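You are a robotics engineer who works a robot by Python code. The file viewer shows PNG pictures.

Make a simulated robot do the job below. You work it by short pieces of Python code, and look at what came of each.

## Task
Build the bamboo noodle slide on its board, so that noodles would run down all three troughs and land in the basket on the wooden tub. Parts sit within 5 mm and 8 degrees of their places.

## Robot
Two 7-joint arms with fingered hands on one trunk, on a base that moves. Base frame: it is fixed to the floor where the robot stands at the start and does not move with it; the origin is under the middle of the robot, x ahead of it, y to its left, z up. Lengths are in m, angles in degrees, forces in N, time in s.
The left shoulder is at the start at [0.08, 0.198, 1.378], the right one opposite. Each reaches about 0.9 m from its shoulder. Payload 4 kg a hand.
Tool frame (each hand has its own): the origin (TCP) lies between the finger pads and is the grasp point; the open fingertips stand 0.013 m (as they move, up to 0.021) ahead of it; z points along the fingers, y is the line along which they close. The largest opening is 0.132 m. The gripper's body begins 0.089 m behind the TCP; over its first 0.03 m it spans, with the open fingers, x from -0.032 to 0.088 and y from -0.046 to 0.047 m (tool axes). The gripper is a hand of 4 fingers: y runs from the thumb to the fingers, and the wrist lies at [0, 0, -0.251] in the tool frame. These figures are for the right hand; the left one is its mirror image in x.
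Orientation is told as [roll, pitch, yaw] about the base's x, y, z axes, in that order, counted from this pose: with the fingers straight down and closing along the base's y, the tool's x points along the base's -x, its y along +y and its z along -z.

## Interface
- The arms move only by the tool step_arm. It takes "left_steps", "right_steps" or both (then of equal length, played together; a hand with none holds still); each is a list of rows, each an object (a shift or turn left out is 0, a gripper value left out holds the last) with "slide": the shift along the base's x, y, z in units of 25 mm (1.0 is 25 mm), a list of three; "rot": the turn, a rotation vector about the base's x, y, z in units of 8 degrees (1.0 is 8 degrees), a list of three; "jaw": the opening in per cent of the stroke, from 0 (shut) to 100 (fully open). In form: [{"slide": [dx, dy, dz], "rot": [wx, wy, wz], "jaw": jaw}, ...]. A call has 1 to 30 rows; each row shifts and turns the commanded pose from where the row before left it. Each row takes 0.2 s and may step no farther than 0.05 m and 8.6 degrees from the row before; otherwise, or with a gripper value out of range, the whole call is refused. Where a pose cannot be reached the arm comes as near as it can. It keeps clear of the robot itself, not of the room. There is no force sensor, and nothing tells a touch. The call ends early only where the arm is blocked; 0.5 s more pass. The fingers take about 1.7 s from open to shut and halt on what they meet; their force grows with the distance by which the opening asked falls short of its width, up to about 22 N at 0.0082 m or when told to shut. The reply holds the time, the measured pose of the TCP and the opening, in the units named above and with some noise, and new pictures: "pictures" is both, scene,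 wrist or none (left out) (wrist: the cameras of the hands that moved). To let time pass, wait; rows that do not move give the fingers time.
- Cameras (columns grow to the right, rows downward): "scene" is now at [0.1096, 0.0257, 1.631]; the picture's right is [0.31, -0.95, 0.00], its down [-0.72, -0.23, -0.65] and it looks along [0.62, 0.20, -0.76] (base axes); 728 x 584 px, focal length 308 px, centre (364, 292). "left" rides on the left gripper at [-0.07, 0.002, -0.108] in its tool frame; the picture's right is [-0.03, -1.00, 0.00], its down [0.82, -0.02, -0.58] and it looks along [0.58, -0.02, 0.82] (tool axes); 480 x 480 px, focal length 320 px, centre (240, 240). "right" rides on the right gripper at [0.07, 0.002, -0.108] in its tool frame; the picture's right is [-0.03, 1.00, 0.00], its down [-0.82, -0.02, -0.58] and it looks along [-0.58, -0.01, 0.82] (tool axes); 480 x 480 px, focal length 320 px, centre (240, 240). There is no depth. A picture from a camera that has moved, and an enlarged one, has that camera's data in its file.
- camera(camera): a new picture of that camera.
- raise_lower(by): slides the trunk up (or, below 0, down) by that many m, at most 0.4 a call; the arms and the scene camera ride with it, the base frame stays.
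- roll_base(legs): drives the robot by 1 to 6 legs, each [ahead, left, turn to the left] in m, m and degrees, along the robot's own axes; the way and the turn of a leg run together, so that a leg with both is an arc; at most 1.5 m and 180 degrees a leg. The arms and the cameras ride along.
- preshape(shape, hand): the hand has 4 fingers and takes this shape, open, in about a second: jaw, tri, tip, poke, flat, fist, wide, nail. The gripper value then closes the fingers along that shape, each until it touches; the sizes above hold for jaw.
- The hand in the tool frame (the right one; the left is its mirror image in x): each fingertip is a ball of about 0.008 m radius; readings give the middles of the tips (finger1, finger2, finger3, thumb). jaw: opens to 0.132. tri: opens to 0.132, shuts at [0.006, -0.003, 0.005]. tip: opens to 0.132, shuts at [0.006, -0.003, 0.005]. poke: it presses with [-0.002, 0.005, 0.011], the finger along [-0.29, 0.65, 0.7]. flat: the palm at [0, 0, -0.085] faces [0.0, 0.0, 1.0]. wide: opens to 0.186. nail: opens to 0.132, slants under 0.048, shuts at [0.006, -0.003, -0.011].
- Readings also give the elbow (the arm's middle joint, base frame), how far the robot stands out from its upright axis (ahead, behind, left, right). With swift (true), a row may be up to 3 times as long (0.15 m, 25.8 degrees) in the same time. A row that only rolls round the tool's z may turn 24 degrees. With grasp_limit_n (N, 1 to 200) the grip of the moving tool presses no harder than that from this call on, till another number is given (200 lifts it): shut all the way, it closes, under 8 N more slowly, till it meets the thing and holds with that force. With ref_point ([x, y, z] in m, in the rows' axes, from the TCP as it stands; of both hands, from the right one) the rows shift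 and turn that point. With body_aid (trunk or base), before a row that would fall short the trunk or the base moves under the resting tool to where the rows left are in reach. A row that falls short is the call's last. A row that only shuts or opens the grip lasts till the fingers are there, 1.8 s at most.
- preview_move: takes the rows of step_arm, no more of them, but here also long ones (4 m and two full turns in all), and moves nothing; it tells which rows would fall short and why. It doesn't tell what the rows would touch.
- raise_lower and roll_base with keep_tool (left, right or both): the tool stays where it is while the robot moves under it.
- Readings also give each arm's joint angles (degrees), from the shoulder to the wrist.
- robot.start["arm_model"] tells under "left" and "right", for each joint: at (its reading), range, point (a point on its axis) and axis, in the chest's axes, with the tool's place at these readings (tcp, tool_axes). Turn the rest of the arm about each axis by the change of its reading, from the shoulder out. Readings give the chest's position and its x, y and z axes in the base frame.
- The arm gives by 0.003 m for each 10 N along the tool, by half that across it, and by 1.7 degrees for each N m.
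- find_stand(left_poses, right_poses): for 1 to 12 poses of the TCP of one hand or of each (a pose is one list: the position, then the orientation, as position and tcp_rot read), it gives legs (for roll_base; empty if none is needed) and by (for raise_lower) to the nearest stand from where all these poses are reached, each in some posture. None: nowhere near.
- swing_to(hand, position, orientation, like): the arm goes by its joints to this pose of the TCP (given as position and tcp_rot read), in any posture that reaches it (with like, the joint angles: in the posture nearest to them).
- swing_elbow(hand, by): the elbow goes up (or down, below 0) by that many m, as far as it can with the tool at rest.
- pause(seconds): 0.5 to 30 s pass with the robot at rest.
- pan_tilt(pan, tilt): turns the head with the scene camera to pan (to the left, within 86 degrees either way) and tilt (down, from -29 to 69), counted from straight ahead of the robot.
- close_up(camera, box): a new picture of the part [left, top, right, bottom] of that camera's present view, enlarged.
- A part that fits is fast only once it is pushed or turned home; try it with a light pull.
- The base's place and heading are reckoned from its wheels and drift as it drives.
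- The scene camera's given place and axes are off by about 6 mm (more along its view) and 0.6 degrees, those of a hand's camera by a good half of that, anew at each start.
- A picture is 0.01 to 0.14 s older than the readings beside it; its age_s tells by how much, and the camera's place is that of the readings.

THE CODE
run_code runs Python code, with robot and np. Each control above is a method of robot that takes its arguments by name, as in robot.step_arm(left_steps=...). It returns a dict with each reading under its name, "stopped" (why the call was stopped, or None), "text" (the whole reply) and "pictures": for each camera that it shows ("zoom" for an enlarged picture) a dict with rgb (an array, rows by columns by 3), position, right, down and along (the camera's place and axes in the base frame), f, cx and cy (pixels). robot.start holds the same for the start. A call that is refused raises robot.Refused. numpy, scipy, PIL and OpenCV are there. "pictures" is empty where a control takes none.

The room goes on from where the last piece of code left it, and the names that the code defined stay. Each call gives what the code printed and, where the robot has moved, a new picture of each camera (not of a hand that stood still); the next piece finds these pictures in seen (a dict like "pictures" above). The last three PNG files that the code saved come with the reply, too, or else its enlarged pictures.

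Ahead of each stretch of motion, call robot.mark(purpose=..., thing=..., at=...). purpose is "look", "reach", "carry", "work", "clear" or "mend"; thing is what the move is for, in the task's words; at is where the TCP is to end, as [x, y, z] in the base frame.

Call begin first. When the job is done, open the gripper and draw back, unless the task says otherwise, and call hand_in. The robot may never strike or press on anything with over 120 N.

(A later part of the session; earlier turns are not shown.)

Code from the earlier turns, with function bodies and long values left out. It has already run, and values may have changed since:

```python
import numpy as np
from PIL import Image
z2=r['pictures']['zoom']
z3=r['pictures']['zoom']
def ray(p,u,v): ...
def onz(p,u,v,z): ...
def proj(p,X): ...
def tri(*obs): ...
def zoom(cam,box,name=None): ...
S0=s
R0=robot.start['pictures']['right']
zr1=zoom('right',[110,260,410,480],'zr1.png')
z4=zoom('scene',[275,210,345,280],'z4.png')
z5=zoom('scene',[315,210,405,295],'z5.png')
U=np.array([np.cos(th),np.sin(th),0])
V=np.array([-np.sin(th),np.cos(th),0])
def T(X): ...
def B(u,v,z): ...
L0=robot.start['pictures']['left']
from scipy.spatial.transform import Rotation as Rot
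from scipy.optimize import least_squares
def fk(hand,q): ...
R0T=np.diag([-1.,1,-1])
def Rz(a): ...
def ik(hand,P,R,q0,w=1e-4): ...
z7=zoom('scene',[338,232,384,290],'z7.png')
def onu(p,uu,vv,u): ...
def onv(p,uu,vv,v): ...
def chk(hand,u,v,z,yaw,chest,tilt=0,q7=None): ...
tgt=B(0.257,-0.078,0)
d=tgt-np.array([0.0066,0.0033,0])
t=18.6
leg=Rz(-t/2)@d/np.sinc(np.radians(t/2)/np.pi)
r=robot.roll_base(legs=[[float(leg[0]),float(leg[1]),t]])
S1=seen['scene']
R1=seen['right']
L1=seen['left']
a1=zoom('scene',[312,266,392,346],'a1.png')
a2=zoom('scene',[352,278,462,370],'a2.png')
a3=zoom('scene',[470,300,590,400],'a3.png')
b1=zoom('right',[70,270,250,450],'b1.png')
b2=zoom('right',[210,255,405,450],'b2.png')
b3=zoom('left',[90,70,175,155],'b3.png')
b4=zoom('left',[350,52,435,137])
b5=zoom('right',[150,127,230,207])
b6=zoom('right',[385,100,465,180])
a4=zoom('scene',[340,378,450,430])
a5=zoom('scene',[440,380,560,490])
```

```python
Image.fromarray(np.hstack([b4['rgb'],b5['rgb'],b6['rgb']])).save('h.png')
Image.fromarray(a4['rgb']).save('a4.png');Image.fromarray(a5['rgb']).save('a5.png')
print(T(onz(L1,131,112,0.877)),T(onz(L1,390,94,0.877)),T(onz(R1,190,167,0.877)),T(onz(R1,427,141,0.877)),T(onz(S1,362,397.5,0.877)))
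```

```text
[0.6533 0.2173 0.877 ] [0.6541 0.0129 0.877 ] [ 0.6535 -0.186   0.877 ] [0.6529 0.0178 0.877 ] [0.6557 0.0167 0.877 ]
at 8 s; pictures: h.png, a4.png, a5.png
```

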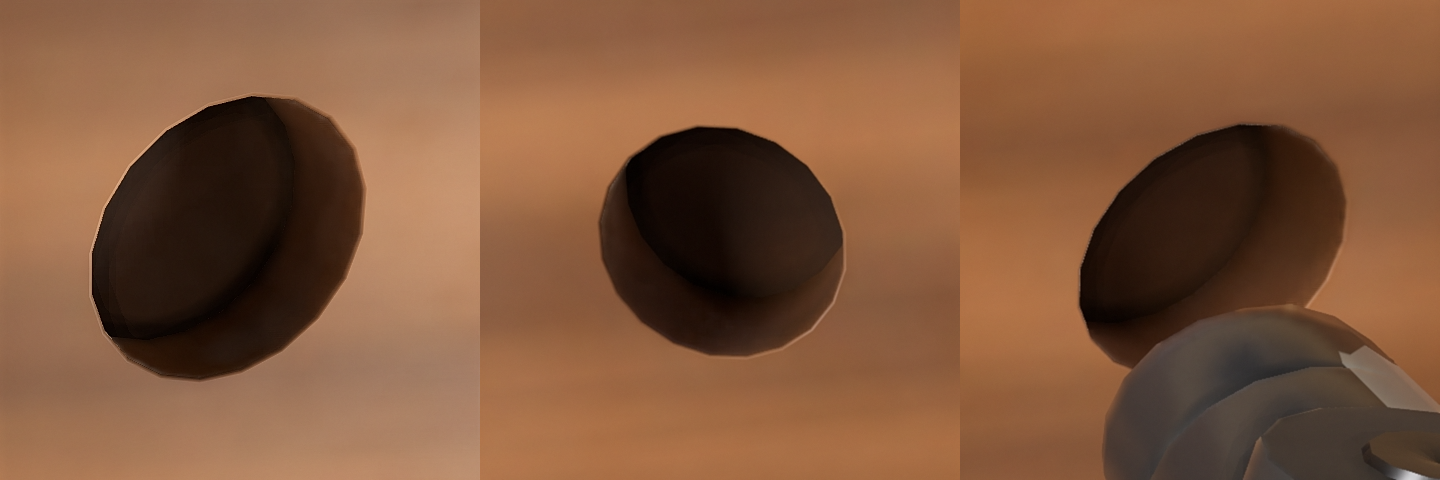

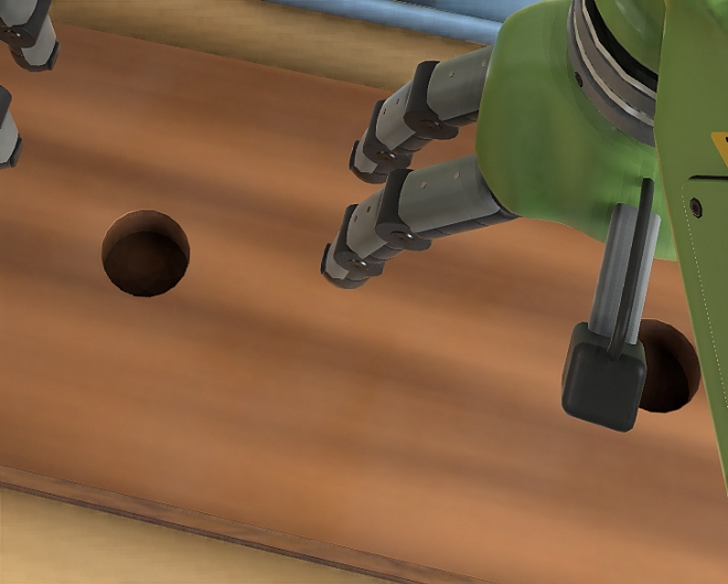

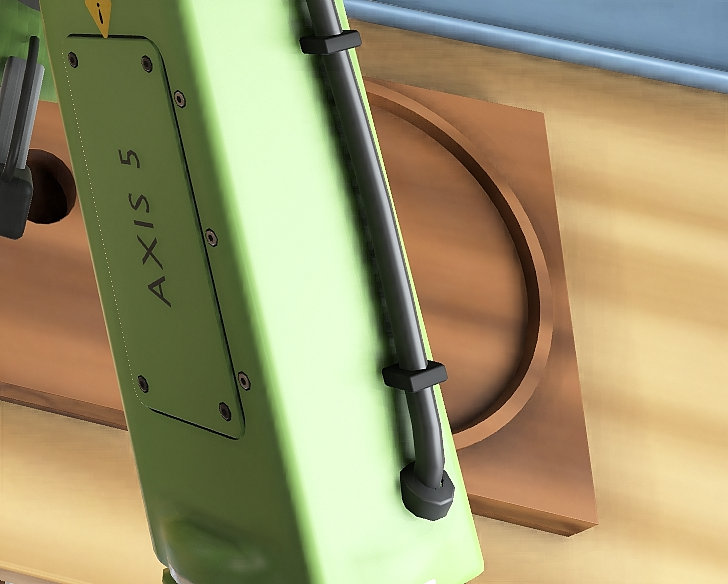

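```python
from scipy import ndimage as ndi
PTS=[];CIR=[];CAMOF={};STAND={}
def key(p): return tuple(np.round(np.r_[p['position'],p['along']],3))
SHOT={}
def reg(p,cam,stand=1):
    SHOT.setdefault(key(p),(cam,stand))
for p in (S0,): reg(p,'scene',0)
reg(R0,'right',0);reg(L0,'left',0);reg(S1,'scene');reg(R1,'right');reg(L1,'left')
def P_(name,p,u,v,s=1.5): PTS.append((name,p,u,v,s))
def C_(name,p,pts,s=1.5): CIR.append((name,p,np.array(pts,float),s))
CAL={c:np.zeros(6) for c in ('scene','left','right')};ST={0:np.zeros(3)};SH={}
def fix(p,cam=None,cal=None,st=None,sh=None):
    k=key(p)
    if k in SHOT: c,stand=SHOT[k]
    else: c,stand=cam,1
    cal=CAL if cal is None else cal; st=ST if st is None else st; sh=SH if sh is None else sh
    R=np.stack([p['right'],p['down'],p['along']],1);Uu,_,Vt=np.linalg.svd(R);R=Uu@Vt
    x=cal[c]+sh.get(k,np.zeros(6))
    pos=p['position']+R@x[:3];R=R@Rot.from_rotvec(x[3:]).as_matrix()
    if stand in st:
        y=st[stand];Q=Rot.from_rotvec([0,0,y[2]]).as_matrix();pos=Q@pos+np.r_[y[:2],0];R=Q@R
    q=dict(p);q.update(position=pos,right=R[:,0],down=R[:,1],along=R[:,2]);return q
def backz(p,pts,z):
    d=p['along'][None]+np.outer((pts[:,0]-p['cx'])/p['f'],p['right'])+np.outer((pts[:,1]-p['cy'])/p['f'],p['down'])
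    return p['position']+d*((z-p['position'][2])/d[:,2])[:,None]
def cres(p,pts,c):
    X=backz(p,pts,c[2]);d=X[:,:2]-c[:2];n=np.linalg.norm(d,axis=1);d=d/n[:,None]
    Y=np.c_[c[:2]+d*c[3],np.full(len(d),c[2])];y=proj(p,Y)
    t=proj(p,Y+1e-4*np.c_[-d[:,1],d[:,0],np.zeros(len(d))])-y;t/=np.linalg.norm(t,axis=1)[:,None]
    return (pts-y)[:,0]*t[:,1]-(pts-y)[:,1]*t[:,0]
EST={};EXTRA=[]
def solve(verbose=True):
    pn=sorted({o[0] for o in PTS});cn=sorted({o[0] for o in CIR})
    ks=sorted({key(o[1]) for o in PTS+CIR});cams=['scene','left','right'];sts=sorted(ST)
    def unpack(x):
        i=0;cal={};st={};sh={};est={}
        for c in cams: cal[c]=x[i:i+6];i+=6
        for s_ in sts: st[s_]=x[i:i+3];i+=3
        for k in ks: sh[k]=x[i:i+6];i+=6
        for n in pn: est[n]=x[i:i+3];i+=3
        for n in cn: est[n]=x[i:i+4];i+=4
        return cal,st,sh,est
    x0=np.concatenate([CAL[c] for c in cams]+[ST[s_] for s_ in sts]+[SH.get(k,np.zeros(6)) for k in ks]+[EST[n] for n in pn]+[EST[n] for n in cn])
    def f(x,rep=False):
        cal,st,sh,est=unpack(x);r=[];cache={}
        def fx(p):
            if id(p) not in cache: cache[id(p)]=fix(p,None,cal,st,sh)
            return cache[id(p)]
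        for n,p,u,v,s_ in PTS:
            e=(proj(fx(p),est[n])-[u,v]);r.append(e/s_)
            if rep and np.abs(e).max()>2*s_: print('  pt',n,SHOT[key(p)],e.round(1))
        for n,p,pts,s_ in CIR:
            e=cres(fx(p),pts,est[n]);r.append(e/s_*min(1,np.sqrt(6/len(e))))
            if rep and np.sqrt((e**2).mean())>1.3*s_: print('  cir',n,SHOT[key(p)],np.sqrt((e**2).mean()).round(1))
        for c in cams:
            a=1 if c=='scene' else 0.55
            r.append(cal[c]/(a*np.array([.0035,.0035,.005,.006,.006,.006])))
        for s_ in sts: r.append(st[s_]/np.array([.008,.008,.008]))
        for k in ks: r.append(sh[k]/np.array([.0004,.0004,.0004,.0015,.0015,.0015]))
        for g in EXTRA: r.append(np.atleast_1d(g(est)))
        return np.concatenate(r)
    sol=least_squares(f,x0,x_scale=0.001,loss='soft_l1',f_scale=2.5,max_nfev=30)
    cal,st,sh,est=unpack(sol.x);CAL.update(cal);ST.update(st);SH.update(sh);EST.update(est)
    cov=np.linalg.pinv(sol.jac.T@sol.jac);sd=unpack(np.sqrt(np.diag(cov)))[3]
    f(sol.x,True)
    if verbose:
        print('cost',round(sol.cost,1),'stand',ST)
        for c in cams: print(c,(CAL[c][:3]*1000).round(1),np.degrees(CAL[c][3:]).round(2))
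        for n in pn+cn:
            if verbose is True or n in verbose: print(n,T(est[n][:3]),est[n][3:],'sd',(sd[n]*1000).round(1))
def circ(c,n=72,a0=0,a1=360):
    a=np.radians(np.linspace(a0,a1,n,endpoint=False));return np.c_[c[0]+c[3]*np.cos(a),c[1]+c[3]*np.sin(a),np.full(n,c[2])]
def ell(cx,cy,pts): return pts
def E(u,v,z,r=None): return B(u,v,z) if r is None else np.r_[B(u,v,z),r]
EST.update(h1=E(.654,.217,.877,.018),h2=E(.654,.016,.877,.018),h3=E(.654,-.186,.877,.018),pA=E(.818,.132,1.106,.016),pB=E(.898,.132,1.044,.016),pC=E(.979,.132,.98,.016),
  tub=E(.885,-.279,.922,.065),bask=E(.92,-.457,.9,.07),ring=E(.655,-.34,.885,.07))
C_('h1',b3,[(100,215),(106,177),(127,141),(160,120),(198,110),(240,114),(279,131),(314,160),(342,198),(358,238),(359,279),(352,314),(329,346),(300,368),(262,376),(219,372),(180,355),(145,326),(119,291),(103,252)],2)
C_('h2',b4,[(91,250),(91,291),(103,328),(128,358),(161,377),(200,381),(242,372),(283,351),(319,319),(346,279),(363,234),(366,188),(357,147),(334,117),(298,98),(253,95),(208,106),(168,131),(132,166),(105,207)],2)
C_('h3',b5,np.array([(599,223),(606,188),(623,160),(649,138),(686,127),(722,127),(760,134),(795,153),(824,181),(841,216),(846,254),(838,291),(814,328),(783,349),(745,357),(706,355),(668,341),(635,319),(611,286),(601,254)])-[480,0],2)
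C_('h2',b6,np.array([(1080,270),(1090,238),(1112,203),(1145,171),(1182,146),(1219,130),(1255,124),(1289,127),(1317,143),(1337,168),(1346,200),(1343,238),(1329,273),(1081,310),(1093,342)])-[960,0],2)
C_('h2',a4,[(101.5,253),(146,209.5),(190,253),(146,297),(114,223),(177,284)])
C_('h3',a4,[(655,319),(700,368),(660,412),(686,333),(689,401)])
C_('h3',z2,[(139.5,432),(165,411),(191,431),(165,452)])
C_('h2',z3,[(220,345),(236,331.5),(252,344),(236,358)],1)
C_('h3',zr1,[(339,321),(366,304.5),(387,315),(360,331.5)],1)
C_('pA',a1,[(171,153),(218,115),(265,148),(218,186)]);C_('pA',z4,[(134,133),(186,99),(235,127),(183,161)])
C_('pB',a1,[(246,110),(289,78),(332,108),(289,141)]);C_('pB',z4,[(240,109),(275,132),(245,160),(266,117)])
C_('pC',a1,[(306,76),(345,48.5),(384,75),(345,103)]);C_('pC',z4,[(278,117),(309,138),(286,162),(300,123)])
C_('tub',b1,[(31,232),(55,190),(100,170),(180,159),(260,170),(330,201),(370,245),(380,282),(365,316),(310,350),(235,361),(150,352),(80,322)],2)
C_('tub',z2,[(138,152),(160,110),(230,88.5),(300,104),(340,160),(318,205),(245,224),(170,203)],2)
C_('tub',a3,[(60,79),(130,98),(200,152),(243,245),(225,305),(170,344)],2)
C_('bask',a3,[(251,195),(285,128),(370,102),(480,128),(570,200),(612,300),(585,368),(490,398),(380,367),(285,283)],3)
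C_('bask',z2,[(334,118),(360,81),(420,67.5),(490,82),(544,150),(520,187),(460,201),(380,179)],3)
for n,e,obs in [('tn_of',(.846,.06,.92),[(z5,101,378),(a2,83,300),(a1,443,433)]),('tn_on',(.8,.06,.92),[(z5,100,455),(a2,59,391),(a1,416,539)]),
  ('tn_cf',(.846,-.173,.96),[(z5,590,290),(b2,45,293)]),('tn_cn',(.8,-.174,.96),[(z5,607,365),(b2,27,223),(b1,402,198)]),
  ('tm_cf',(.924,.053,.96),[(z5,109,211),(a2,131,127),(a1,498,234)]),('tm_cn',(.88,.053,.96),[(z5,107,282),(a2,112,212),(a1,476,332)]),
  ('tm_of',(.924,-.18,.92),[(z5,578,241),(b2,51,314),(b1,428,301)]),
  ('tf_of',(1.004,.06,.92),[(z5,102,171),(a2,150,58),(a1,520,155)]),('tf_cf',(1.004,-.173,.96),[(z5,547,90),(a2,624,86),(b2,82,455)]),('tf_cn',(.96,-.174,.96),[(z5,560,152),(a2,619,165),(b2,72,412)]),
  ('rk_l',(.803,-.041,.892),[(z7,289,477),(a2,275,468),(b2,334,79)]),('rk_r',(.803,-.081,.892),[(z7,412,469),(a2,363,485),(b2,243,85)]),
  ('bd_fr',(.564,-.426,.877),[(z2,544,517),(zr1,23,328),(a5,598,523)]),('bd_br',(.748,-.426,.877),[(z2,461,313),(a5,544,112)]),
  ('prk_br',(1.004,.102,.89),[(z4,376,267),(a1,432,179),(a2,74,80)])]:
    EST[n]=E(*e)
    for p,u,v in obs: P_(n,p,u,v,2)
EXTRA=[lambda e:[(e['h1'][2]-e['h2'][2])/2e-4,(e['h3'][2]-e['h2'][2])/2e-4,(e['bd_fr'][2]-e['h2'][2])/2e-4,(e['bd_br'][2]-e['h2'][2])/2e-4,(e['h1'][3]-e['h2'][3])/2e-4,(e['h3'][3]-e['h2'][3])/2e-4],
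       lambda e:(e['h1'][:2]+e['h3'][:2]-2*e['h2'][:2])/5e-4,
       lambda e:np.r_[(e['pA'][:3]+e['pC'][:3]-2*e['pB'][:3])/2e-3,(e['pA'][3]-e['pB'][3])/2e-4,(e['pC'][3]-e['pB'][3])/2e-4]]
solve()
```

```text
cost 20.5 stand {0: array([0.0004, 0.0008, 0.001 ])}
scene [ 0.1 -1.  -1.5] [-0.01  0.08  0.12]
left [-0.1  0.   2. ] [-0.01 -0.12  0.09]
right [-0.1  0.6 -0.1] [-0.12  0.12 -0.11]
bd_br [ 0.7444 -0.4249  0.8819] [] sd [3.  2.9 2.7]
bd_fr [ 0.5638 -0.4238  0.8818] [] sd [2.3 3.2 2.7]
prk_br [1.0234 0.1038 0.8757] [] sd [5.3 3.9 6.1]
rk_l [ 0.801  -0.0418  0.8939] [] sd [2.7 1.9 3.6]
rk_r [ 0.8006 -0.0818  0.8944] [] sd [3.  1.9 3.9]
tf_cf [ 1.0162 -0.1762  0.9501] [] sd [4.6 2.2 3.6]
tf_cn [ 0.9635 -0.1759  0.9517] [] sd [4.2 2.1 3.4]
tf_of [1.0149 0.0606 0.9133] [] sd [5.5 3.7 6.1]
tm_cf [0.9354 0.0541 0.952 ] [] sd [4.5 3.1 5.4]
tm_cn [0.8854 0.0532 0.9493] [] sd [3.9 2.9 5.1]
tm_of [ 0.9346 -0.1836  0.9158] [] sd [6.9 2.4 5.2]
tn_cf [ 0.8572 -0.1756  0.9523] [] sd [6.4 2.3 5.1]
tn_cn [ 0.8001 -0.1749  0.9579] [] sd [7.1 2.3 5.9]
tn_of [0.8595 0.0609 0.9111] [] sd [3.7 2.8 5.4]
tn_on [0.8084 0.0606 0.9102] [] sd [3.3 2.6 5.1]
bask [ 0.9237 -0.4574  0.905 ] [0.0846] sd [7.2 3.1 6.9 1.1]
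h1 [0.6523 0.2163 0.8819] [0.0178] sd [1.7 2.1 2.7 0.2]
h2 [0.6532 0.0159 0.8819] [0.0178] sd [1.6 1.5 2.7 0.1]
h3 [ 0.6538 -0.1846  0.8819] [0.0179] sd [1.8 1.8 2.7 0.2]
pA [0.833  0.1342 1.0974] [0.0166] sd [2.5 2.6 3.  0.2]
pB [0.9129 0.1346 1.0341] [0.0166] sd [2.9 2.8 3.2 0.2]
pC [0.993  0.135  0.9707] [0.0167] sd [3.8 3.2 4.  0.3]
tub [ 0.8947 -0.2814  0.9192] [0.08] sd [3.7 2.1 3.3 0.7]
at 8 s; pictures: none, as the robot has not moved
```

```python
from scipy.interpolate import PchipInterpolator
from scipy.spatial.transform import Slerp
LAST={}
def upd(r):
    for k,v in r.items():
        if k!='pictures': LAST[k]=v
    return r
upd(r)
def pose(hand,r=None):
    r=LAST if r is None else r
    return np.array(r[hand+'_position'],float),Rot.from_euler('xyz',r[hand+'_tcp_rot'],degrees=True).as_matrix()@R0T
def RR(yaw,tilt=0,roll=0):
    # yaw about z from the counter's axes; tilt: fingers lean to +u; roll: fingers lean to +v
    return Rot.from_rotvec(U*np.radians(roll)).as_matrix()@Rot.from_rotvec(-V*np.radians(tilt)).as_matrix()@Rz(22.6+yaw)@R0T
CMD={h:pose(h) for h in ('left','right')};JAW={'left':100.,'right':100.}
def path(hand,wps,vmax=0.035,wmax=8.0,n=None,ease=True):
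    # wps: list of (pos, R or None, jaw or None); smooth through all
    p0,Rc=CMD[hand];Ps=[p0];Rs=[Rc];Js=[JAW[hand]]
    for w in wps:
        Ps.append(np.array(w[0],float));Rs.append(Rs[-1] if len(w)<2 or w[1] is None else w[1]);Js.append(Js[-1] if len(w)<3 or w[2] is None else w[2])
    seg=[max(np.linalg.norm(Ps[i+1]-Ps[i])/vmax,np.degrees(Rot.from_matrix(Rs[i+1]@Rs[i].T).magnitude())/wmax,0.3) for i in range(len(wps))]
    t=np.r_[0,np.cumsum(seg)];fp=PchipInterpolator(t,np.array([T(p) for p in Ps]));sl=Slerp(t,Rot.from_matrix(np.array(Rs)))
    N=n or int(np.ceil(t[-1]+(1 if ease else 0)))
    while True:
        w=np.ones(N)
        if ease and N>2: w[0]=0.6;w[-1]=0.45
        if ease and N>6: w[-2]=0.8
        ts=np.clip(np.r_[0,np.cumsum(w)]/w.sum()*t[-1],0,t[-1])
        P=np.array([B(*x) for x in fp(ts)]);Q=sl(ts);J=np.interp(ts,t,Js)
        dp=np.diff(P,axis=0);dr=np.degrees((Q[1:]*Q[:-1].inv()).as_rotvec())
        if np.linalg.norm(dp,axis=1).max()<0.0485 and np.linalg.norm(dr,axis=1).max()<8.5: break
        N+=1
    rows=[{'slide':[float(x) for x in dp[i]/0.025],'rot':[float(x) for x in dr[i]/8],'jaw':float(J[i+1])} for i in range(N)]
    return rows,(Ps[-1],Rs[-1]),Js[-1]
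def show(r,hands=('left','right')):
    for h in hands:
        p,R=pose(h,r);e=np.degrees(Rot.from_matrix(R@CMD[h][1].T).as_rotvec())
        print(h,'uvz',T(p),'err mm',(1000*T(p-CMD[h][0])).round(1),'deg',T(e).round(1),'gap',r[h+'_finger_gap'],'q',r[h+'_joint angles'],'elbow',T(np.array(r[h+'_elbow'])).round(2))
    print('t',r['time_s'],'chest',r['chest position'],'stopped',r['stopped'])
    tail=[l for l in r['text'].split('\n') if ':' not in l or l.split(':')[0] not in r]
    if tail: print(tail)
def go(left=None,right=None,preview=False,pictures='none',**kw):
    pk={k:kw.pop(k) for k in ('vmax','wmax','n','ease') if k in kw};pl={}
    for h,w in (('left',left),('right',right)):
        if w: pl[h]=path(h,w,**pk)
    if len(pl)==2:
        while len(pl['left'][0])!=len(pl['right'][0]):
            pk['n']=max(len(x[0]) for x in pl.values())
            pl={h:path(h,w,**pk) for h,w in (('left',left),('right',right))}
    a={h+'_steps':x[0] for h,x in pl.items()}
    if preview:
        r=robot.preview_move(**a);print(len(next(iter(a.values()))),'rows:',r['text']);return r
    r=upd(robot.step_arm(**a,pictures=pictures,**kw))
    for h,x in pl.items(): CMD[h]=x[1];JAW[h]=x[2]
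    show(r,tuple(pl))
    if r['stopped']:
        for h in pl: CMD[h]=pose(h)
    return r
def mark(purpose,thing,p): robot.mark(purpose=purpose,thing=thing,at=[round(float(x),4) for x in p])
pA=EST['pA'][:3].copy()
wp=[(B(0.70,0.133,1.10),RR(38,8),70),(B(0.775,0.134,1.135),RR(70,6),48),(np.r_[pA[:2],1.135],RR(90),40)]
go(left=wp,preview=True)
```

```text
14 rows: every row is in reach
left fingertips at the last pose, as now bent (base frame): [[0.642, 0.431, 1.131], [0.656, 0.398, 1.131], [0.792, 0.455, 1.13], [0.778, 0.488, 1.13]]
at 8 s; pictures: scene
```

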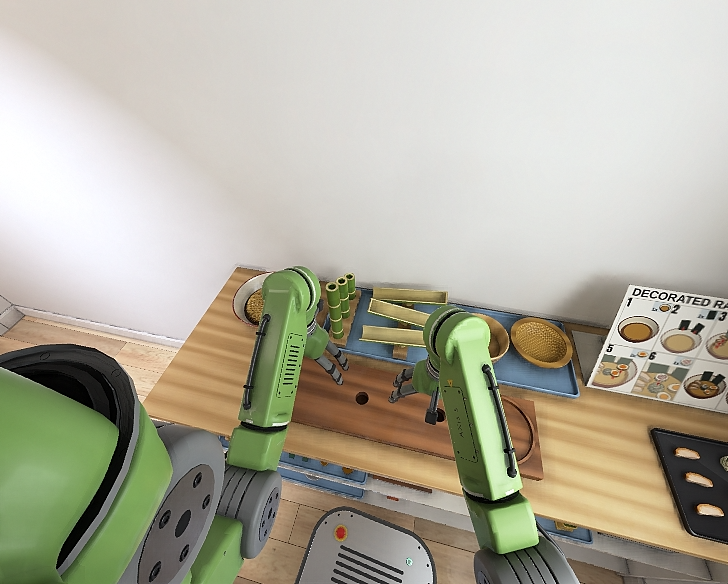

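```python
mark('reach','tall bamboo post',np.r_[pA[:2],1.055])
r=go(left=wp)
print(r['left_fingertips'])
```

```text
left uvz [0.8317 0.1339 1.1362] err mm [-1.3 -0.3  1.2] deg [ 0.1 -0.  -0.1] gap 0.0525 q [7.2, 13.7, 67.3, 36.5, 108.0, 161.5, -74.2] elbow [0.54 0.12 1.28]
t 11.4 chest [0.2481, 0.022, 1.4326] stopped None
[[-0.0171, 0.034, 0.0052], [0.0176, 0.0336, 0.0048], [0.0181, -0.0339, 0.0056], [-0.0175, -0.0355, 0.005]]
at 11 s; pictures: scene, left
```

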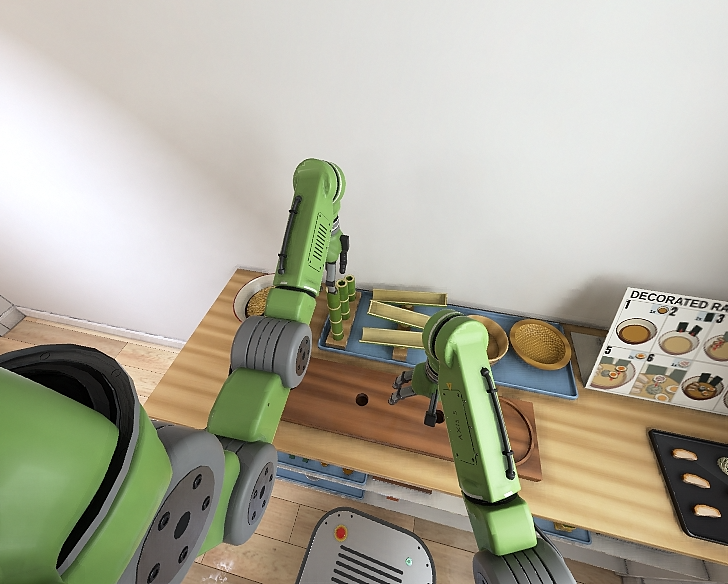

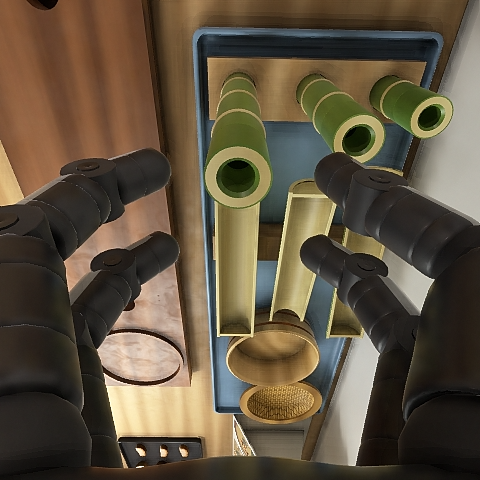

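```python
L2=seen['left'];S2=seen['scene'];reg(L2,'left');reg(S2,'scene')
c1=zoom('left',[170,60,320,210],'c1.png')
c2=zoom('left',[290,40,460,210],'c2.png')
c3=zoom('left',[200,260,370,430],'c3.png')
c4=zoom('left',[85,290,205,410]);c5=zoom('left',[205,155,405,355])
```

```text
at 11 s; pictures: c1.png, c2.png, c3.png
```

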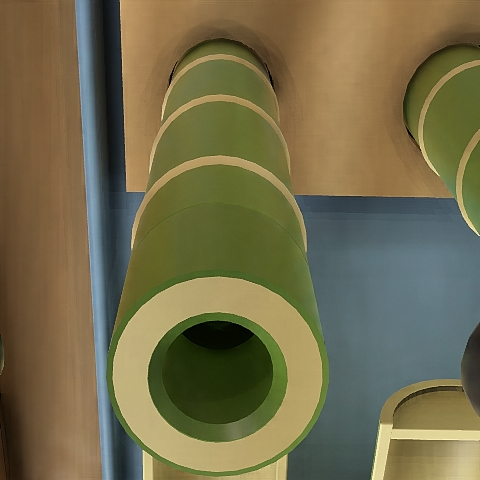

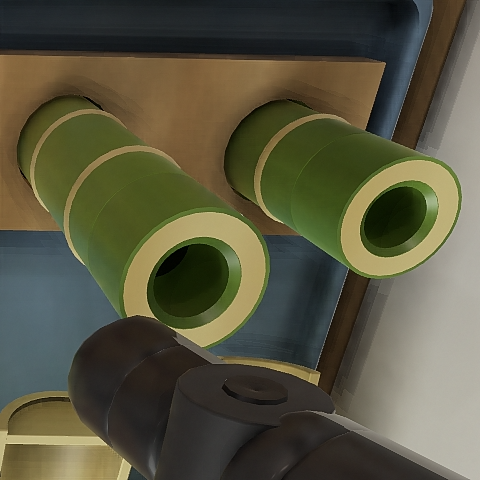

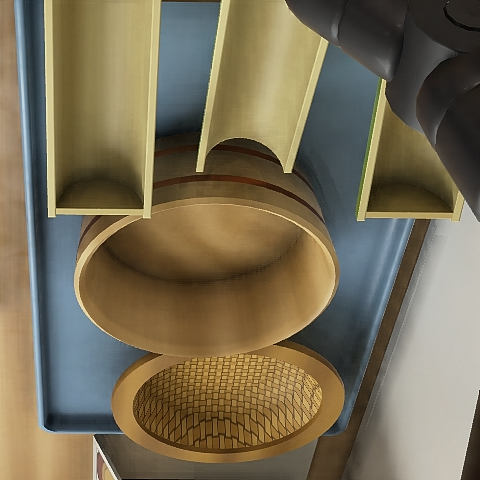

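```python
Image.fromarray(c4['rgb']).save('c4.png');Image.fromarray(c5['rgb']).save('c5.png')
a6=zoom('scene',[305,255,375,355],'a6.png')
```

```text
at 11 s; pictures: c4.png, c5.png, a6.png
```

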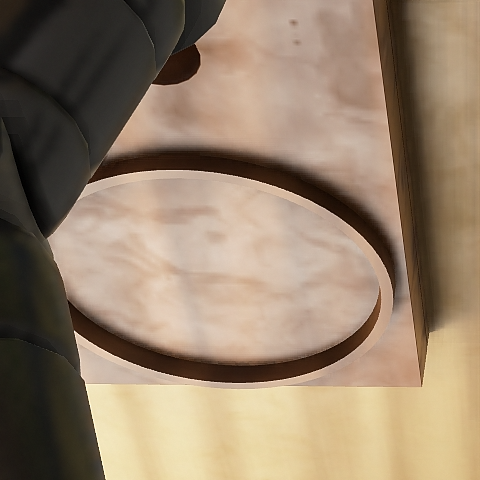

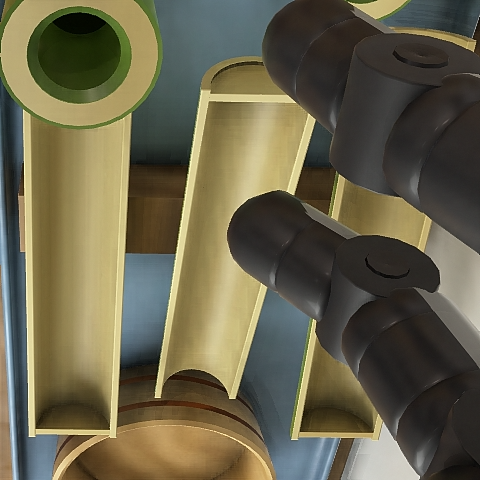

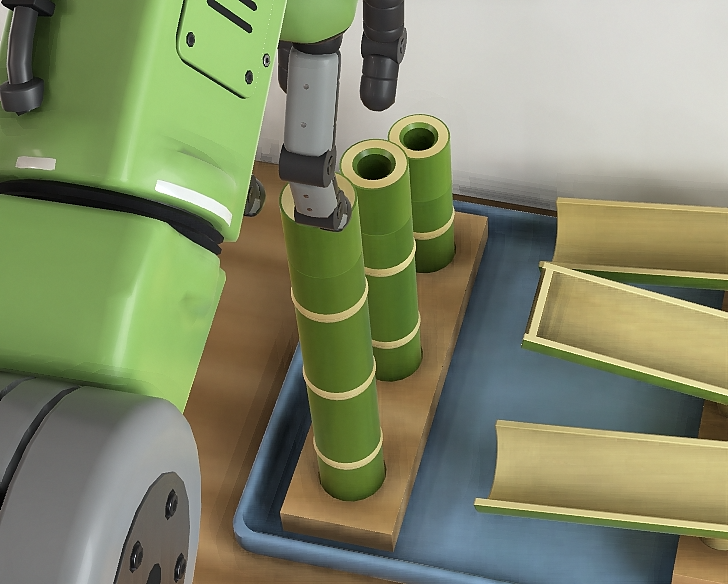

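```python
C_('pA',c1,[(108,375),(217,270),(329,370),(220,476)]);C_('pB',c2,[(121,292),(207,207),(269,264),(222,343)]);C_('pC',c2,[(338,230),(415,155),(462,200),(383,279)])
C_('pB',a6,[(341,164),(374,139),(408,163),(374,188)]);C_('pC',a6,[(388,136),(419,114),(450,135),(419,158)])
C_('tub',c3,[(74,283),(100,232),(210,197),(300,217),(340,278),(310,328),(205,357),(110,333)],2)
C_('bask',c3,[(111,405),(135,367),(345,397),(320,360),(315,440),(220,463),(135,440)],2)
EST['ring']=E(.655,-.335,.89,.08)  # inner top edge of the ring
C_('ring',c4,[(110,187),(180,178),(260,189),(330,218),(372,258),(381,292),(365,342),(310,372),(235,382),(160,372),(100,347)],2.5)
C_('ring',z2,[(259,400),(280,353),(340,329),(400,335),(455,368),(485,420)],2.5)
C_('ring',a5,[(380,95),(450,133),(505,200),(538,290),(528,375),(490,422)],2.5)
C_('ring',zr1,[(87,367),(110,327),(180,308),(250,322),(284,362),(262,396),(190,416),(120,403)],2)
for n,obs in [('tn_cn',[(c3,48,217)]),('tn_cf',[(c3,151,218)]),('tm_of',[(c3,291,172)]),('tf_cn',[(c3,357,220)]),('tf_cf',[(c3,460,221)]),('bd_br',[(c4,421,387)]),('tm_cn',[(c1,380,425),(a6,523,339)]),
  ('prk_br',[(a6,488,215)]),('tn_of',[(a6,497,421)]),('tn_on',[(a6,475,505)]),('tm_cf',[(a6,541,261)]),('tf_of',[(a6,558,198)])]:
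    for p,u,v in obs: P_(n,p,u,v,2)
EST['prk_fr']=E(.80,.104,.876);P_('prk_fr',a6,395,534,2);P_('prk_fr',c1,126,192,2);P_('prk_fr',a1,320,576,2)
EST['tm_on']=E(.885,-.183,.915);P_('tm_on',c3,196,171,2);P_('tm_on',c5,156,397,2)
EXTRA.append(lambda e:(e['tm_on'][2]-e['tm_of'][2])/1e-3)
solve()
```

```text
pt prk_fr ('scene', 1) [-4.7  1. ]
cost 45.6 stand {0: array([0.0007, 0.0002, 0.    ])}
scene [ 0.7 -0.9 -2.6] [-0.13 -0.1   0.06]
left [-0.6  1.8  4.1] [-0.06 -0.05  0.19]
right [-0.1 -0.7 -1. ] [-0.02  0.25 -0.15]
bd_br [ 0.7419 -0.4233  0.8821] [] sd [2.1 2.8 2.4]
bd_fr [ 0.562  -0.4229  0.8821] [] sd [1.9 3.  2.4]
prk_br [1.0177 0.105  0.8781] [] sd [4.  2.7 5.2]
prk_fr [0.798  0.1026 0.877 ] [] sd [1.2 0.9 2.8]
rk_l [ 0.7984 -0.0407  0.8938] [] sd [2.1 1.5 3.3]
rk_r [ 0.7979 -0.0807  0.8943] [] sd [2.4 1.6 3.6]
tf_cf [ 1.0132 -0.1747  0.9497] [] sd [2.5 1.6 2.5]
tf_cn [ 0.9609 -0.1744  0.9509] [] sd [2.2 1.6 2.5]
tf_of [1.0085 0.0617 0.9163] [] sd [4.3 2.6 5.4]
tm_cf [0.9306 0.0552 0.9539] [] sd [3.5 2.2 4.8]
tm_cn [0.8811 0.054  0.9512] [] sd [1.4 0.9 2.5]
tm_of [ 0.9344 -0.1826  0.9135] [] sd [2.3 1.6 2.6]
tm_on [ 0.883  -0.1823  0.9135] [] sd [2.2 2.4 2.8]
tn_cf [ 0.8565 -0.1748  0.9505] [] sd [1.9 1.6 2.4]
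tn_cn [ 0.805  -0.1752  0.9514] [] sd [1.7 1.6 2.3]
tn_of [0.8543 0.0617 0.9138] [] sd [2.9 2.  4.7]
tn_on [0.8035 0.0613 0.9129] [] sd [2.5 1.8 4.6]
bask [ 0.9284 -0.4598  0.8962] [0.0855] sd [2.9 2.8 2.8 0.7]
h1 [0.6497 0.2164 0.8821] [0.0177] sd [0.9 1.  2.4 0.1]
h2 [0.6504 0.0165 0.8821] [0.0178] sd [0.8 1.1 2.4 0.1]
h3 [ 0.6512 -0.1836  0.8821] [0.0179] sd [1.1 1.8 2.4 0.1]
pA [0.8295 0.1348 1.0984] [0.0167] sd [1.  0.7 2.  0.1]
pB [0.9069 0.1349 1.037 ] [0.0166] sd [1.3 0.8 2.2 0.1]
pC [0.9843 0.1351 0.9756] [0.0167] sd [1.8 1.  2.6 0.2]
ring [ 0.6514 -0.3294  0.8886] [0.079] sd [1.8 2.5 2.5 0.6]
tub [ 0.8956 -0.2813  0.9156] [0.0802] sd [2.2 2.  2.4 0.5]
at 11 s; pictures: none, as the robot has not moved
```

```python
pA=EST['pA'][:3].copy()
g=np.r_[pA[:2],1.060]+0.001*U
r=go(left=[(g,RR(90),38)],vmax=0.025)
r=upd(robot.step_arm(left_steps=[{'jaw':0}],grasp_limit_n=15));JAW['left']=0
show(r,['left']);print(r['left_fingertips'])
```

```text
left uvz [0.8319 0.135  1.0613] err mm [1.4 0.2 1.3] deg [ 0.1 -0.  -0.1] gap 0.0501 q [7.2, 11.1, 56.3, 43.9, 122.4, 144.7, -59.8] elbow [0.53 0.12 1.24]
t 13.4 chest [0.248, 0.022, 1.4326] stopped None
left uvz [0.8318 0.135  1.061 ] err mm [1.3 0.3 1. ] deg [ 0.   0.  -0.1] gap 0.011 q [7.3, 11.1, 56.3, 43.9, 122.4, 144.7, -59.8] elbow [0.53 0.12 1.24]
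t 15.3 chest [0.248, 0.022, 1.4326] stopped None
[[-0.0178, 0.0129, 0.0054], [0.018, 0.013, 0.0052], [0.0178, -0.0117, 0.0052], [-0.0193, -0.012, 0.0055]]
at 15 s; pictures: scene, left
```

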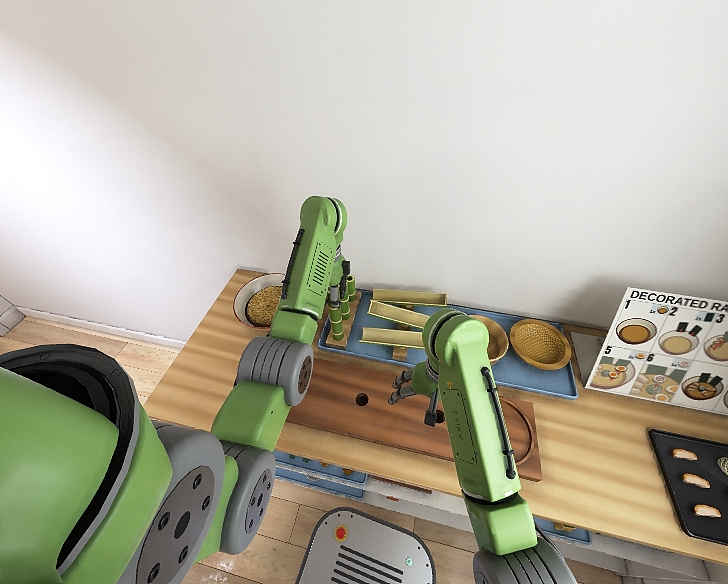

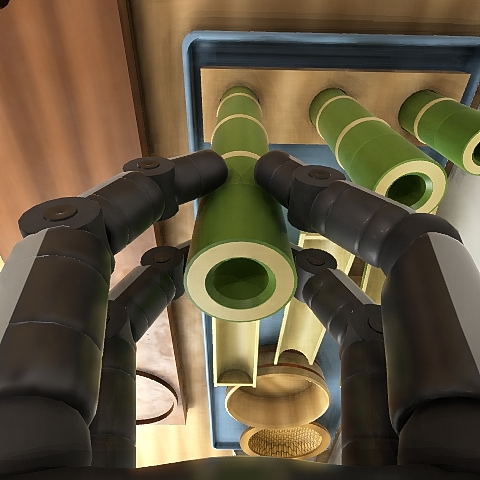

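```python
L3=seen['left'];reg(L3,'left');poseA=pose('left')
d1=zoom('left',[160,170,320,330],'d1.png')
d2=zoom('left',[300,60,480,240],'d2.png')
d3=zoom('left',[150,305,345,480],'d3.png')
d4=zoom('left',[185,55,295,165])
h1=EST['h1'][:3]
p0=CMD['left'][0]
wp=[(p0+[0,0,0.022],None),(p0+[0,0,0.037]-0.002*U,None),(B(0.74,0.176,1.098),None),(np.r_[h1[:2],1.093],None)]
r_=go(left=wp,preview=True,vmax=0.03)
```

```text
9 rows: every row is in reach
left fingertips at the last pose, as now bent (base frame): [[0.497, 0.46, 1.089], [0.511, 0.427, 1.089], [0.534, 0.437, 1.088], [0.52, 0.471, 1.089]]
at 15 s; pictures: scene, d1.png, d2.png, d3.png
```

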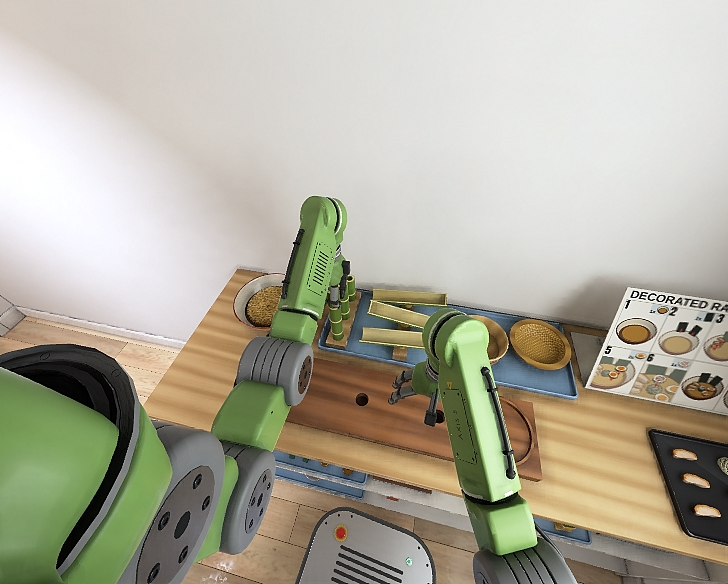

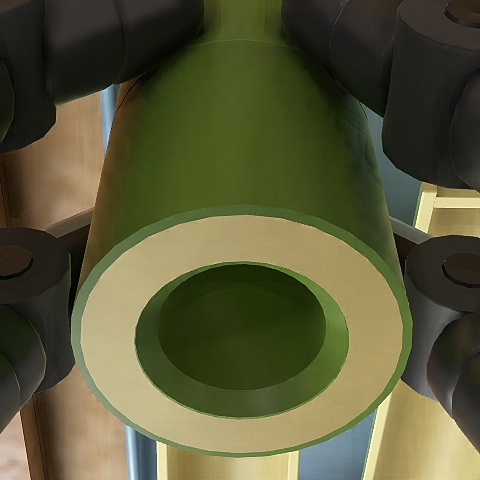

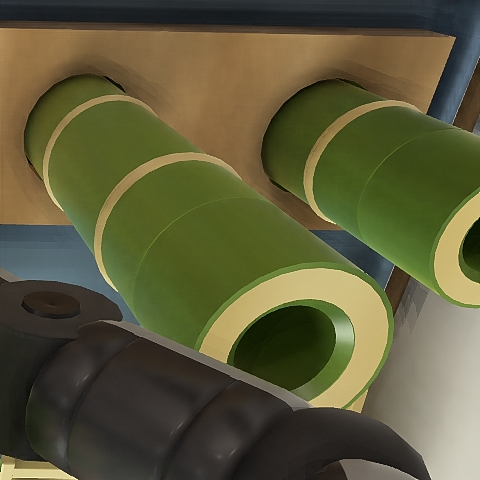

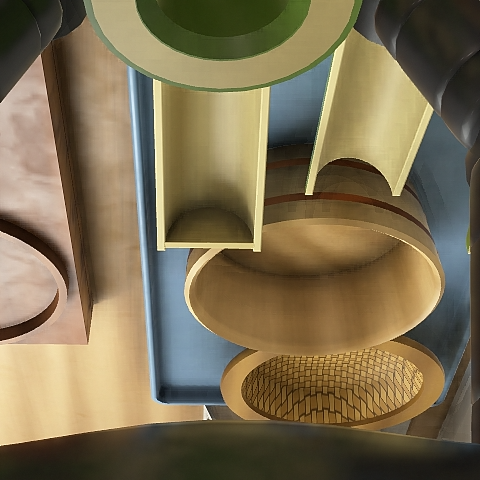

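```python
C_('pB',d2,[(196,345),(240,292),(325,262),(375,281),(393,326),(372,382)],2)
C_('pC',d2,[(430,262),(446,218),(445,298),(475,307)],2)
EST['pA2']=EST['pA'].copy();C_('pA2',d1,[(71,328),(110,253),(240,205),(370,250),(413,332),(370,408),(240,457),(120,413)],2)
EXTRA.append(lambda e:[(e['pA2'][3]-e['pA'][3])/1e-4,(e['pA2'][2]-e['pA'][2])/5e-4])
for n,u,v in [('tn_cn',157,250),('tn_cf',261,251),('tm_on',305,193),('tm_of',401,195),('bd_br',87,345)]: P_(n,d3,u,v,2)
EST['prk_bl']=E(1.017,.165,.877);P_('prk_bl',d2,456,37,2);P_('prk_bl',c2,385,62,2)
EXTRA.append(lambda e:[(e['prk_bl'][2]-e['prk_br'][2])/3e-4,(e['prk_fr'][2]-e['prk_br'][2])/3e-4])
C_('tub',d3,[(184,290),(205,325),(300,356),(400,337),(446,275),(420,235),(330,217)],2)
C_('bask',d3,[(221,388),(235,358),(445,377),(425,348),(415,413),(250,419)],2)
solve(['pA','pA2','pB','pC','h1','h2','h3','tub','bask','ring','prk_fr'])
print('TCP',T(poseA[0]))
h1=EST['h1'][:3]
wp=[(p0+[0,0,0.022],None),(p0+[0,0,0.037]-0.002*U,None),(B(0.74,0.176,1.098),None),(np.r_[h1[:2],1.093],None)]
mark('carry','tall bamboo post',np.r_[h1[:2],1.065])
r=go(left=wp,vmax=0.022)
```

```text
pt prk_fr ('scene', 1) [-5.3  0.9]
cost 58.3 stand {0: array([0.0009, 0.0001, 0.0002])}
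scene [ 0.7 -0.6 -2.7] [-0.14 -0.07  0.04]
left [0.1 2.1 4. ] [-0.05 -0.1   0.16]
right [-0.6 -0.9 -0.9] [ 0.02  0.24 -0.16]
prk_fr [0.798  0.1023 0.8762] [] sd [1.1 0.9 2.8]
bask [ 0.9289 -0.4611  0.8943] [0.0859] sd [2.7 2.7 2.6 0.6]
h1 [0.6494 0.2161 0.8818] [0.0178] sd [0.9 0.9 2.4 0.1]
h2 [0.6501 0.016  0.8818] [0.0178] sd [0.8 1.  2.4 0.1]
h3 [ 0.651  -0.1842  0.8818] [0.0179] sd [1.1 1.7 2.4 0.1]
pA [0.8298 0.1344 1.0974] [0.0167] sd [0.9 0.7 1.9 0.1]
pA2 [0.8302 0.1347 1.0973] [0.0167] sd [0.9 0.9 1.9 0.2]
pB [0.9076 0.1347 1.0355] [0.0167] sd [1.2 0.8 2.1 0.1]
pC [0.9852 0.1349 0.9738] [0.0168] sd [1.6 0.9 2.4 0.2]
ring [ 0.6514 -0.3301  0.888 ] [0.0791] sd [1.7 2.4 2.5 0.5]
tub [ 0.8964 -0.2822  0.9144] [0.0805] sd [2.  1.9 2.4 0.5]
TCP [0.8318 0.135  1.061 ]
left uvz [0.6492 0.214  1.0958] err mm [-0.1 -2.1  2.8] deg [-0.  -0.1 -0.1] gap 0.0109 q [22.5, -41.4, 96.1, 63.7, 105.5, 164.3, -92.1] elbow [0.38 0.13 1.23]
t 18.2 chest [0.2456, 0.0207, 1.4279] stopped None
at 18 s; pictures: scene, left
```

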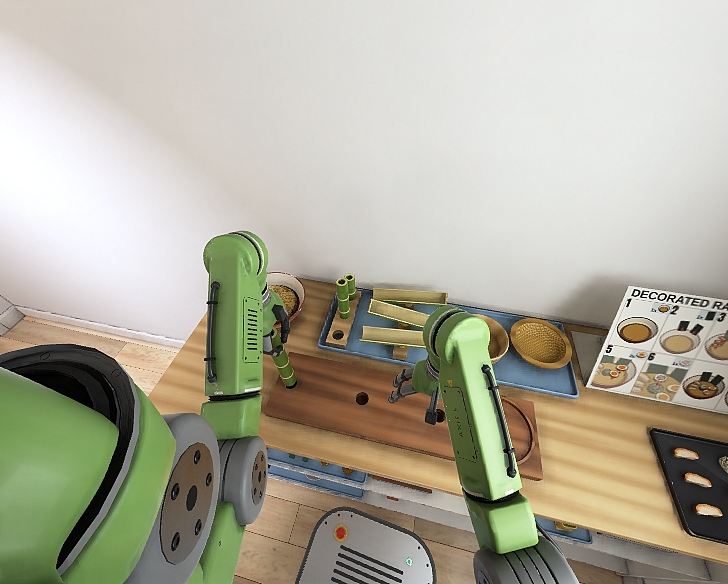

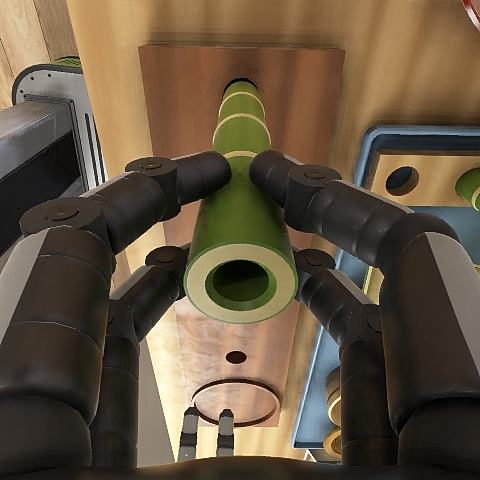

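```python
L4=seen['left'];reg(L4,'left');S4=seen['scene'];reg(S4,'scene')
e1=zoom('left',[201,60,281,140],'e1.png')
e2=zoom('scene',[262,345,322,400],'e2.png')
e3=zoom('left',[160,170,320,330]);e4=zoom('left',[180,335,300,455]);e5=zoom('left',[120,20,360,260])
Image.fromarray(np.hstack([e3['rgb'],e4['rgb'],e5['rgb']])).save('e3.png')
```

```text
at 18 s; pictures: e1.png, e2.png, e3.png
```

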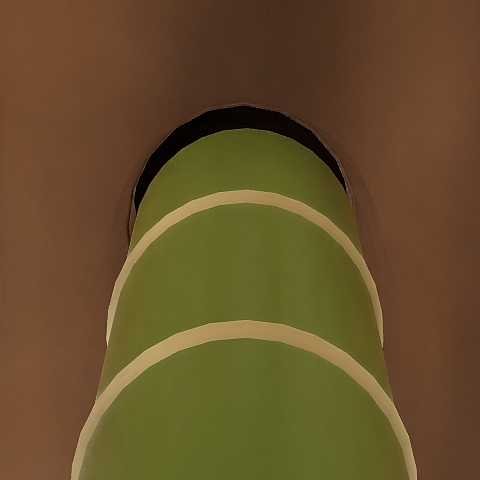

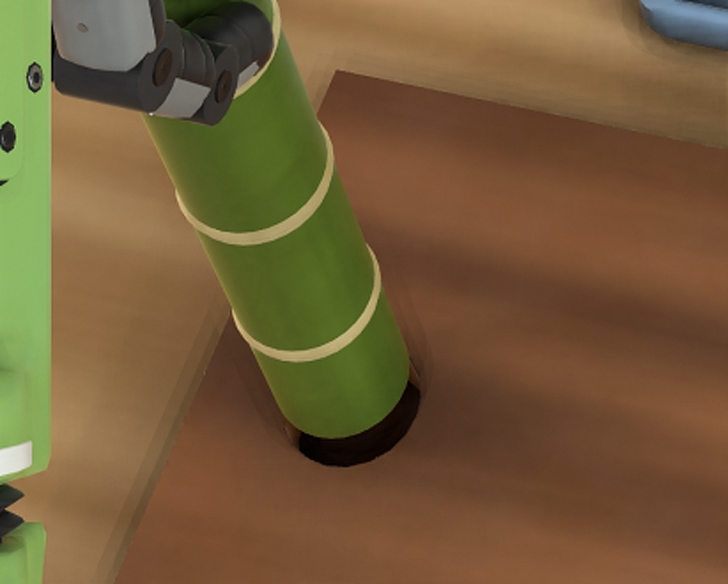

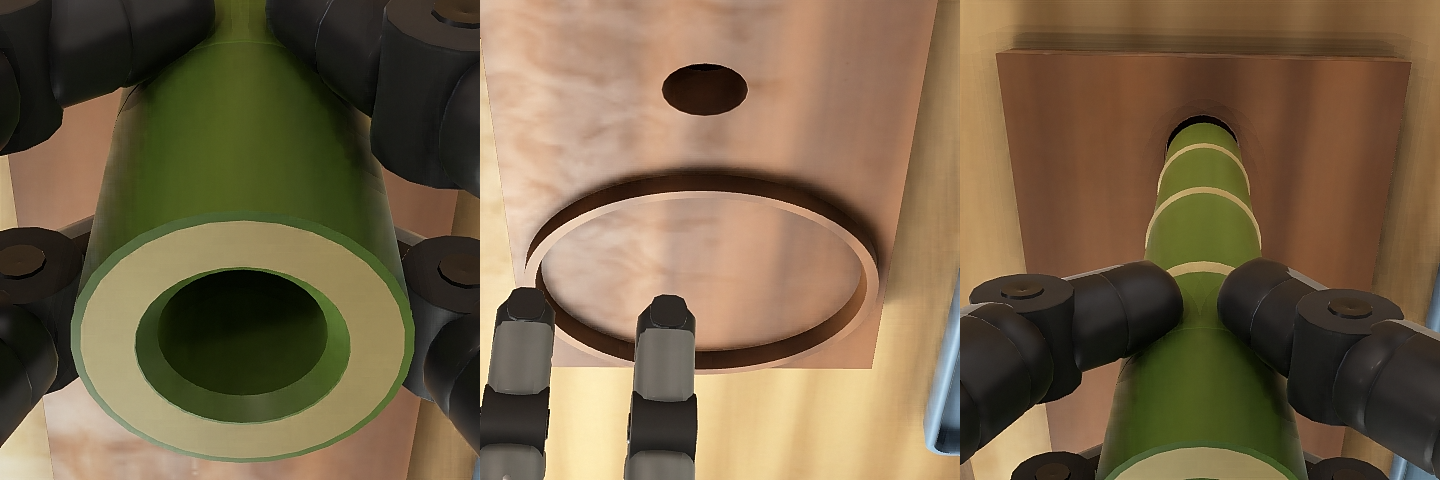

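```python
C_('h1',e1,[(127,225),(133,190),(150,156),(176,128),(208,111),(245,105),(283,112),(316,132),(341,163)])
C_('h1',e2,[(299,443),(310,459),(340,467),(375,459),(405,437),(420,405),(416,382)],2)
EST['fA']=E(.649,.214,.893,.0165)
C_('fA',e1,[(137,212),(150,183),(175,155),(205,136),(245,128),(285,136),(318,156),(340,183)])
C_('fA',e2,[(286,421),(300,432),(330,438),(365,431),(395,408),(408,380)],2)
EST['pA3']=E(.649,.214,1.132,.0167);C_('pA3',e3,[(72,334),(110,260),(240,211),(370,254),(415,337),(370,414),(240,463),(120,418)],2)
EXTRA.append(lambda e:[(e['pA3'][3]-e['pA'][3])/1e-4,(e['fA'][3]-e['pA'][3]+0.0003)/3e-4])
C_('h3',e4,np.array([(662,89),(705,63),(748,89),(705,115)])-[480,0])
C_('ring',e4,np.array([(537,277),(570,230),(690,197),(800,217),(865,282),(830,338),(730,367),(600,345)])-[480,0],2.5)
P_('bd_br',e4,872-480,369,2)
EST['bd_bl']=E(.742,.257,.882);P_('bd_bl',e2,336,70,2);P_('bd_bl',e5,1411-960,62,1.5)
EST['bd_fl']=E(.562,.257,.882);P_('bd_fl',e5,997-960,54,1.5);P_('bd_fl',L1,114,214,1)
EXTRA.append(lambda e:[(e['bd_bl'][2]-e['h2'][2])/2e-4,(e['bd_fl'][2]-e['h2'][2])/2e-4])
solve(['h1','h2','h3','fA','pA3','ring','bd_bl','bd_fl','bd_br','bd_fr'])
print('TCP',T(pose('left')[0]),'hole-foot',T(EST['h1'][:3]-EST['fA'][:3]))
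```

```text
pt prk_fr ('scene', 1) [-5.5  0.9]
  cir h1 ('scene', 1) 2.8
cost 73.2 stand {0: array([0.0012, 0.0003, 0.0005])}
scene [ 0.3 -0.8 -0.9] [-0.14 -0.08  0.06]
left [-0.2  2.1  3.7] [-0.04 -0.14  0.14]
right [ 0.3 -0.6 -0.7] [-0.01  0.25 -0.14]
bd_bl [0.7389 0.2565 0.8825] [] sd [0.7 0.8 2.1]
bd_br [ 0.7416 -0.4223  0.8825] [] sd [1.8 2.  2.1]
bd_fl [0.5611 0.2558 0.8825] [] sd [0.8 0.8 2.1]
bd_fr [ 0.5622 -0.4218  0.8825] [] sd [1.7 2.2 2.1]
fA [0.6501 0.2164 0.8962] [0.0167] sd [0.5 0.6 2.2 0.2]
h1 [0.6499 0.2164 0.8825] [0.0177] sd [0.5 0.5 2.  0.1]
h2 [0.6505 0.0167 0.8825] [0.0178] sd [0.6 0.7 2.  0.1]
h3 [ 0.6512 -0.1831  0.8825] [0.0178] sd [1.  1.2 2.1 0.1]
pA3 [0.6486 0.2148 1.1314] [0.0167] sd [0.8 0.9 1.9 0.2]
ring [ 0.6516 -0.3287  0.8892] [0.0785] sd [1.4 1.7 2.1 0.4]
TCP [0.6492 0.214  1.0958] hole-foot [-0.0003  0.     -0.0137]
at 18 s; pictures: none, as the robot has not moved
```

```python
pm=pose('left')[0];want=pm+np.r_[EST['h1'][:2]-EST['fA'][:2],0]
r=go(left=[(want+[0,0,-0.010]-0.0005*V,None)],n=2)
err=want-pose('left')[0];err[2]=0;print('xy err',T(err))
```

```text
left uvz [0.6479 0.2134 1.0871] err mm [-1.1 -0.1  1.3] deg [ 0.   0.  -0.1] gap 0.0109 q [22.2, -40.8, 93.1, 65.7, 106.3, 163.3, -90.9] elbow [0.38 0.13 1.23]
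t 19.9 chest [0.2457, 0.0207, 1.4279] stopped None
xy err [0.0011 0.0006 0.    ]
at 20 s; pictures: scene, left
```

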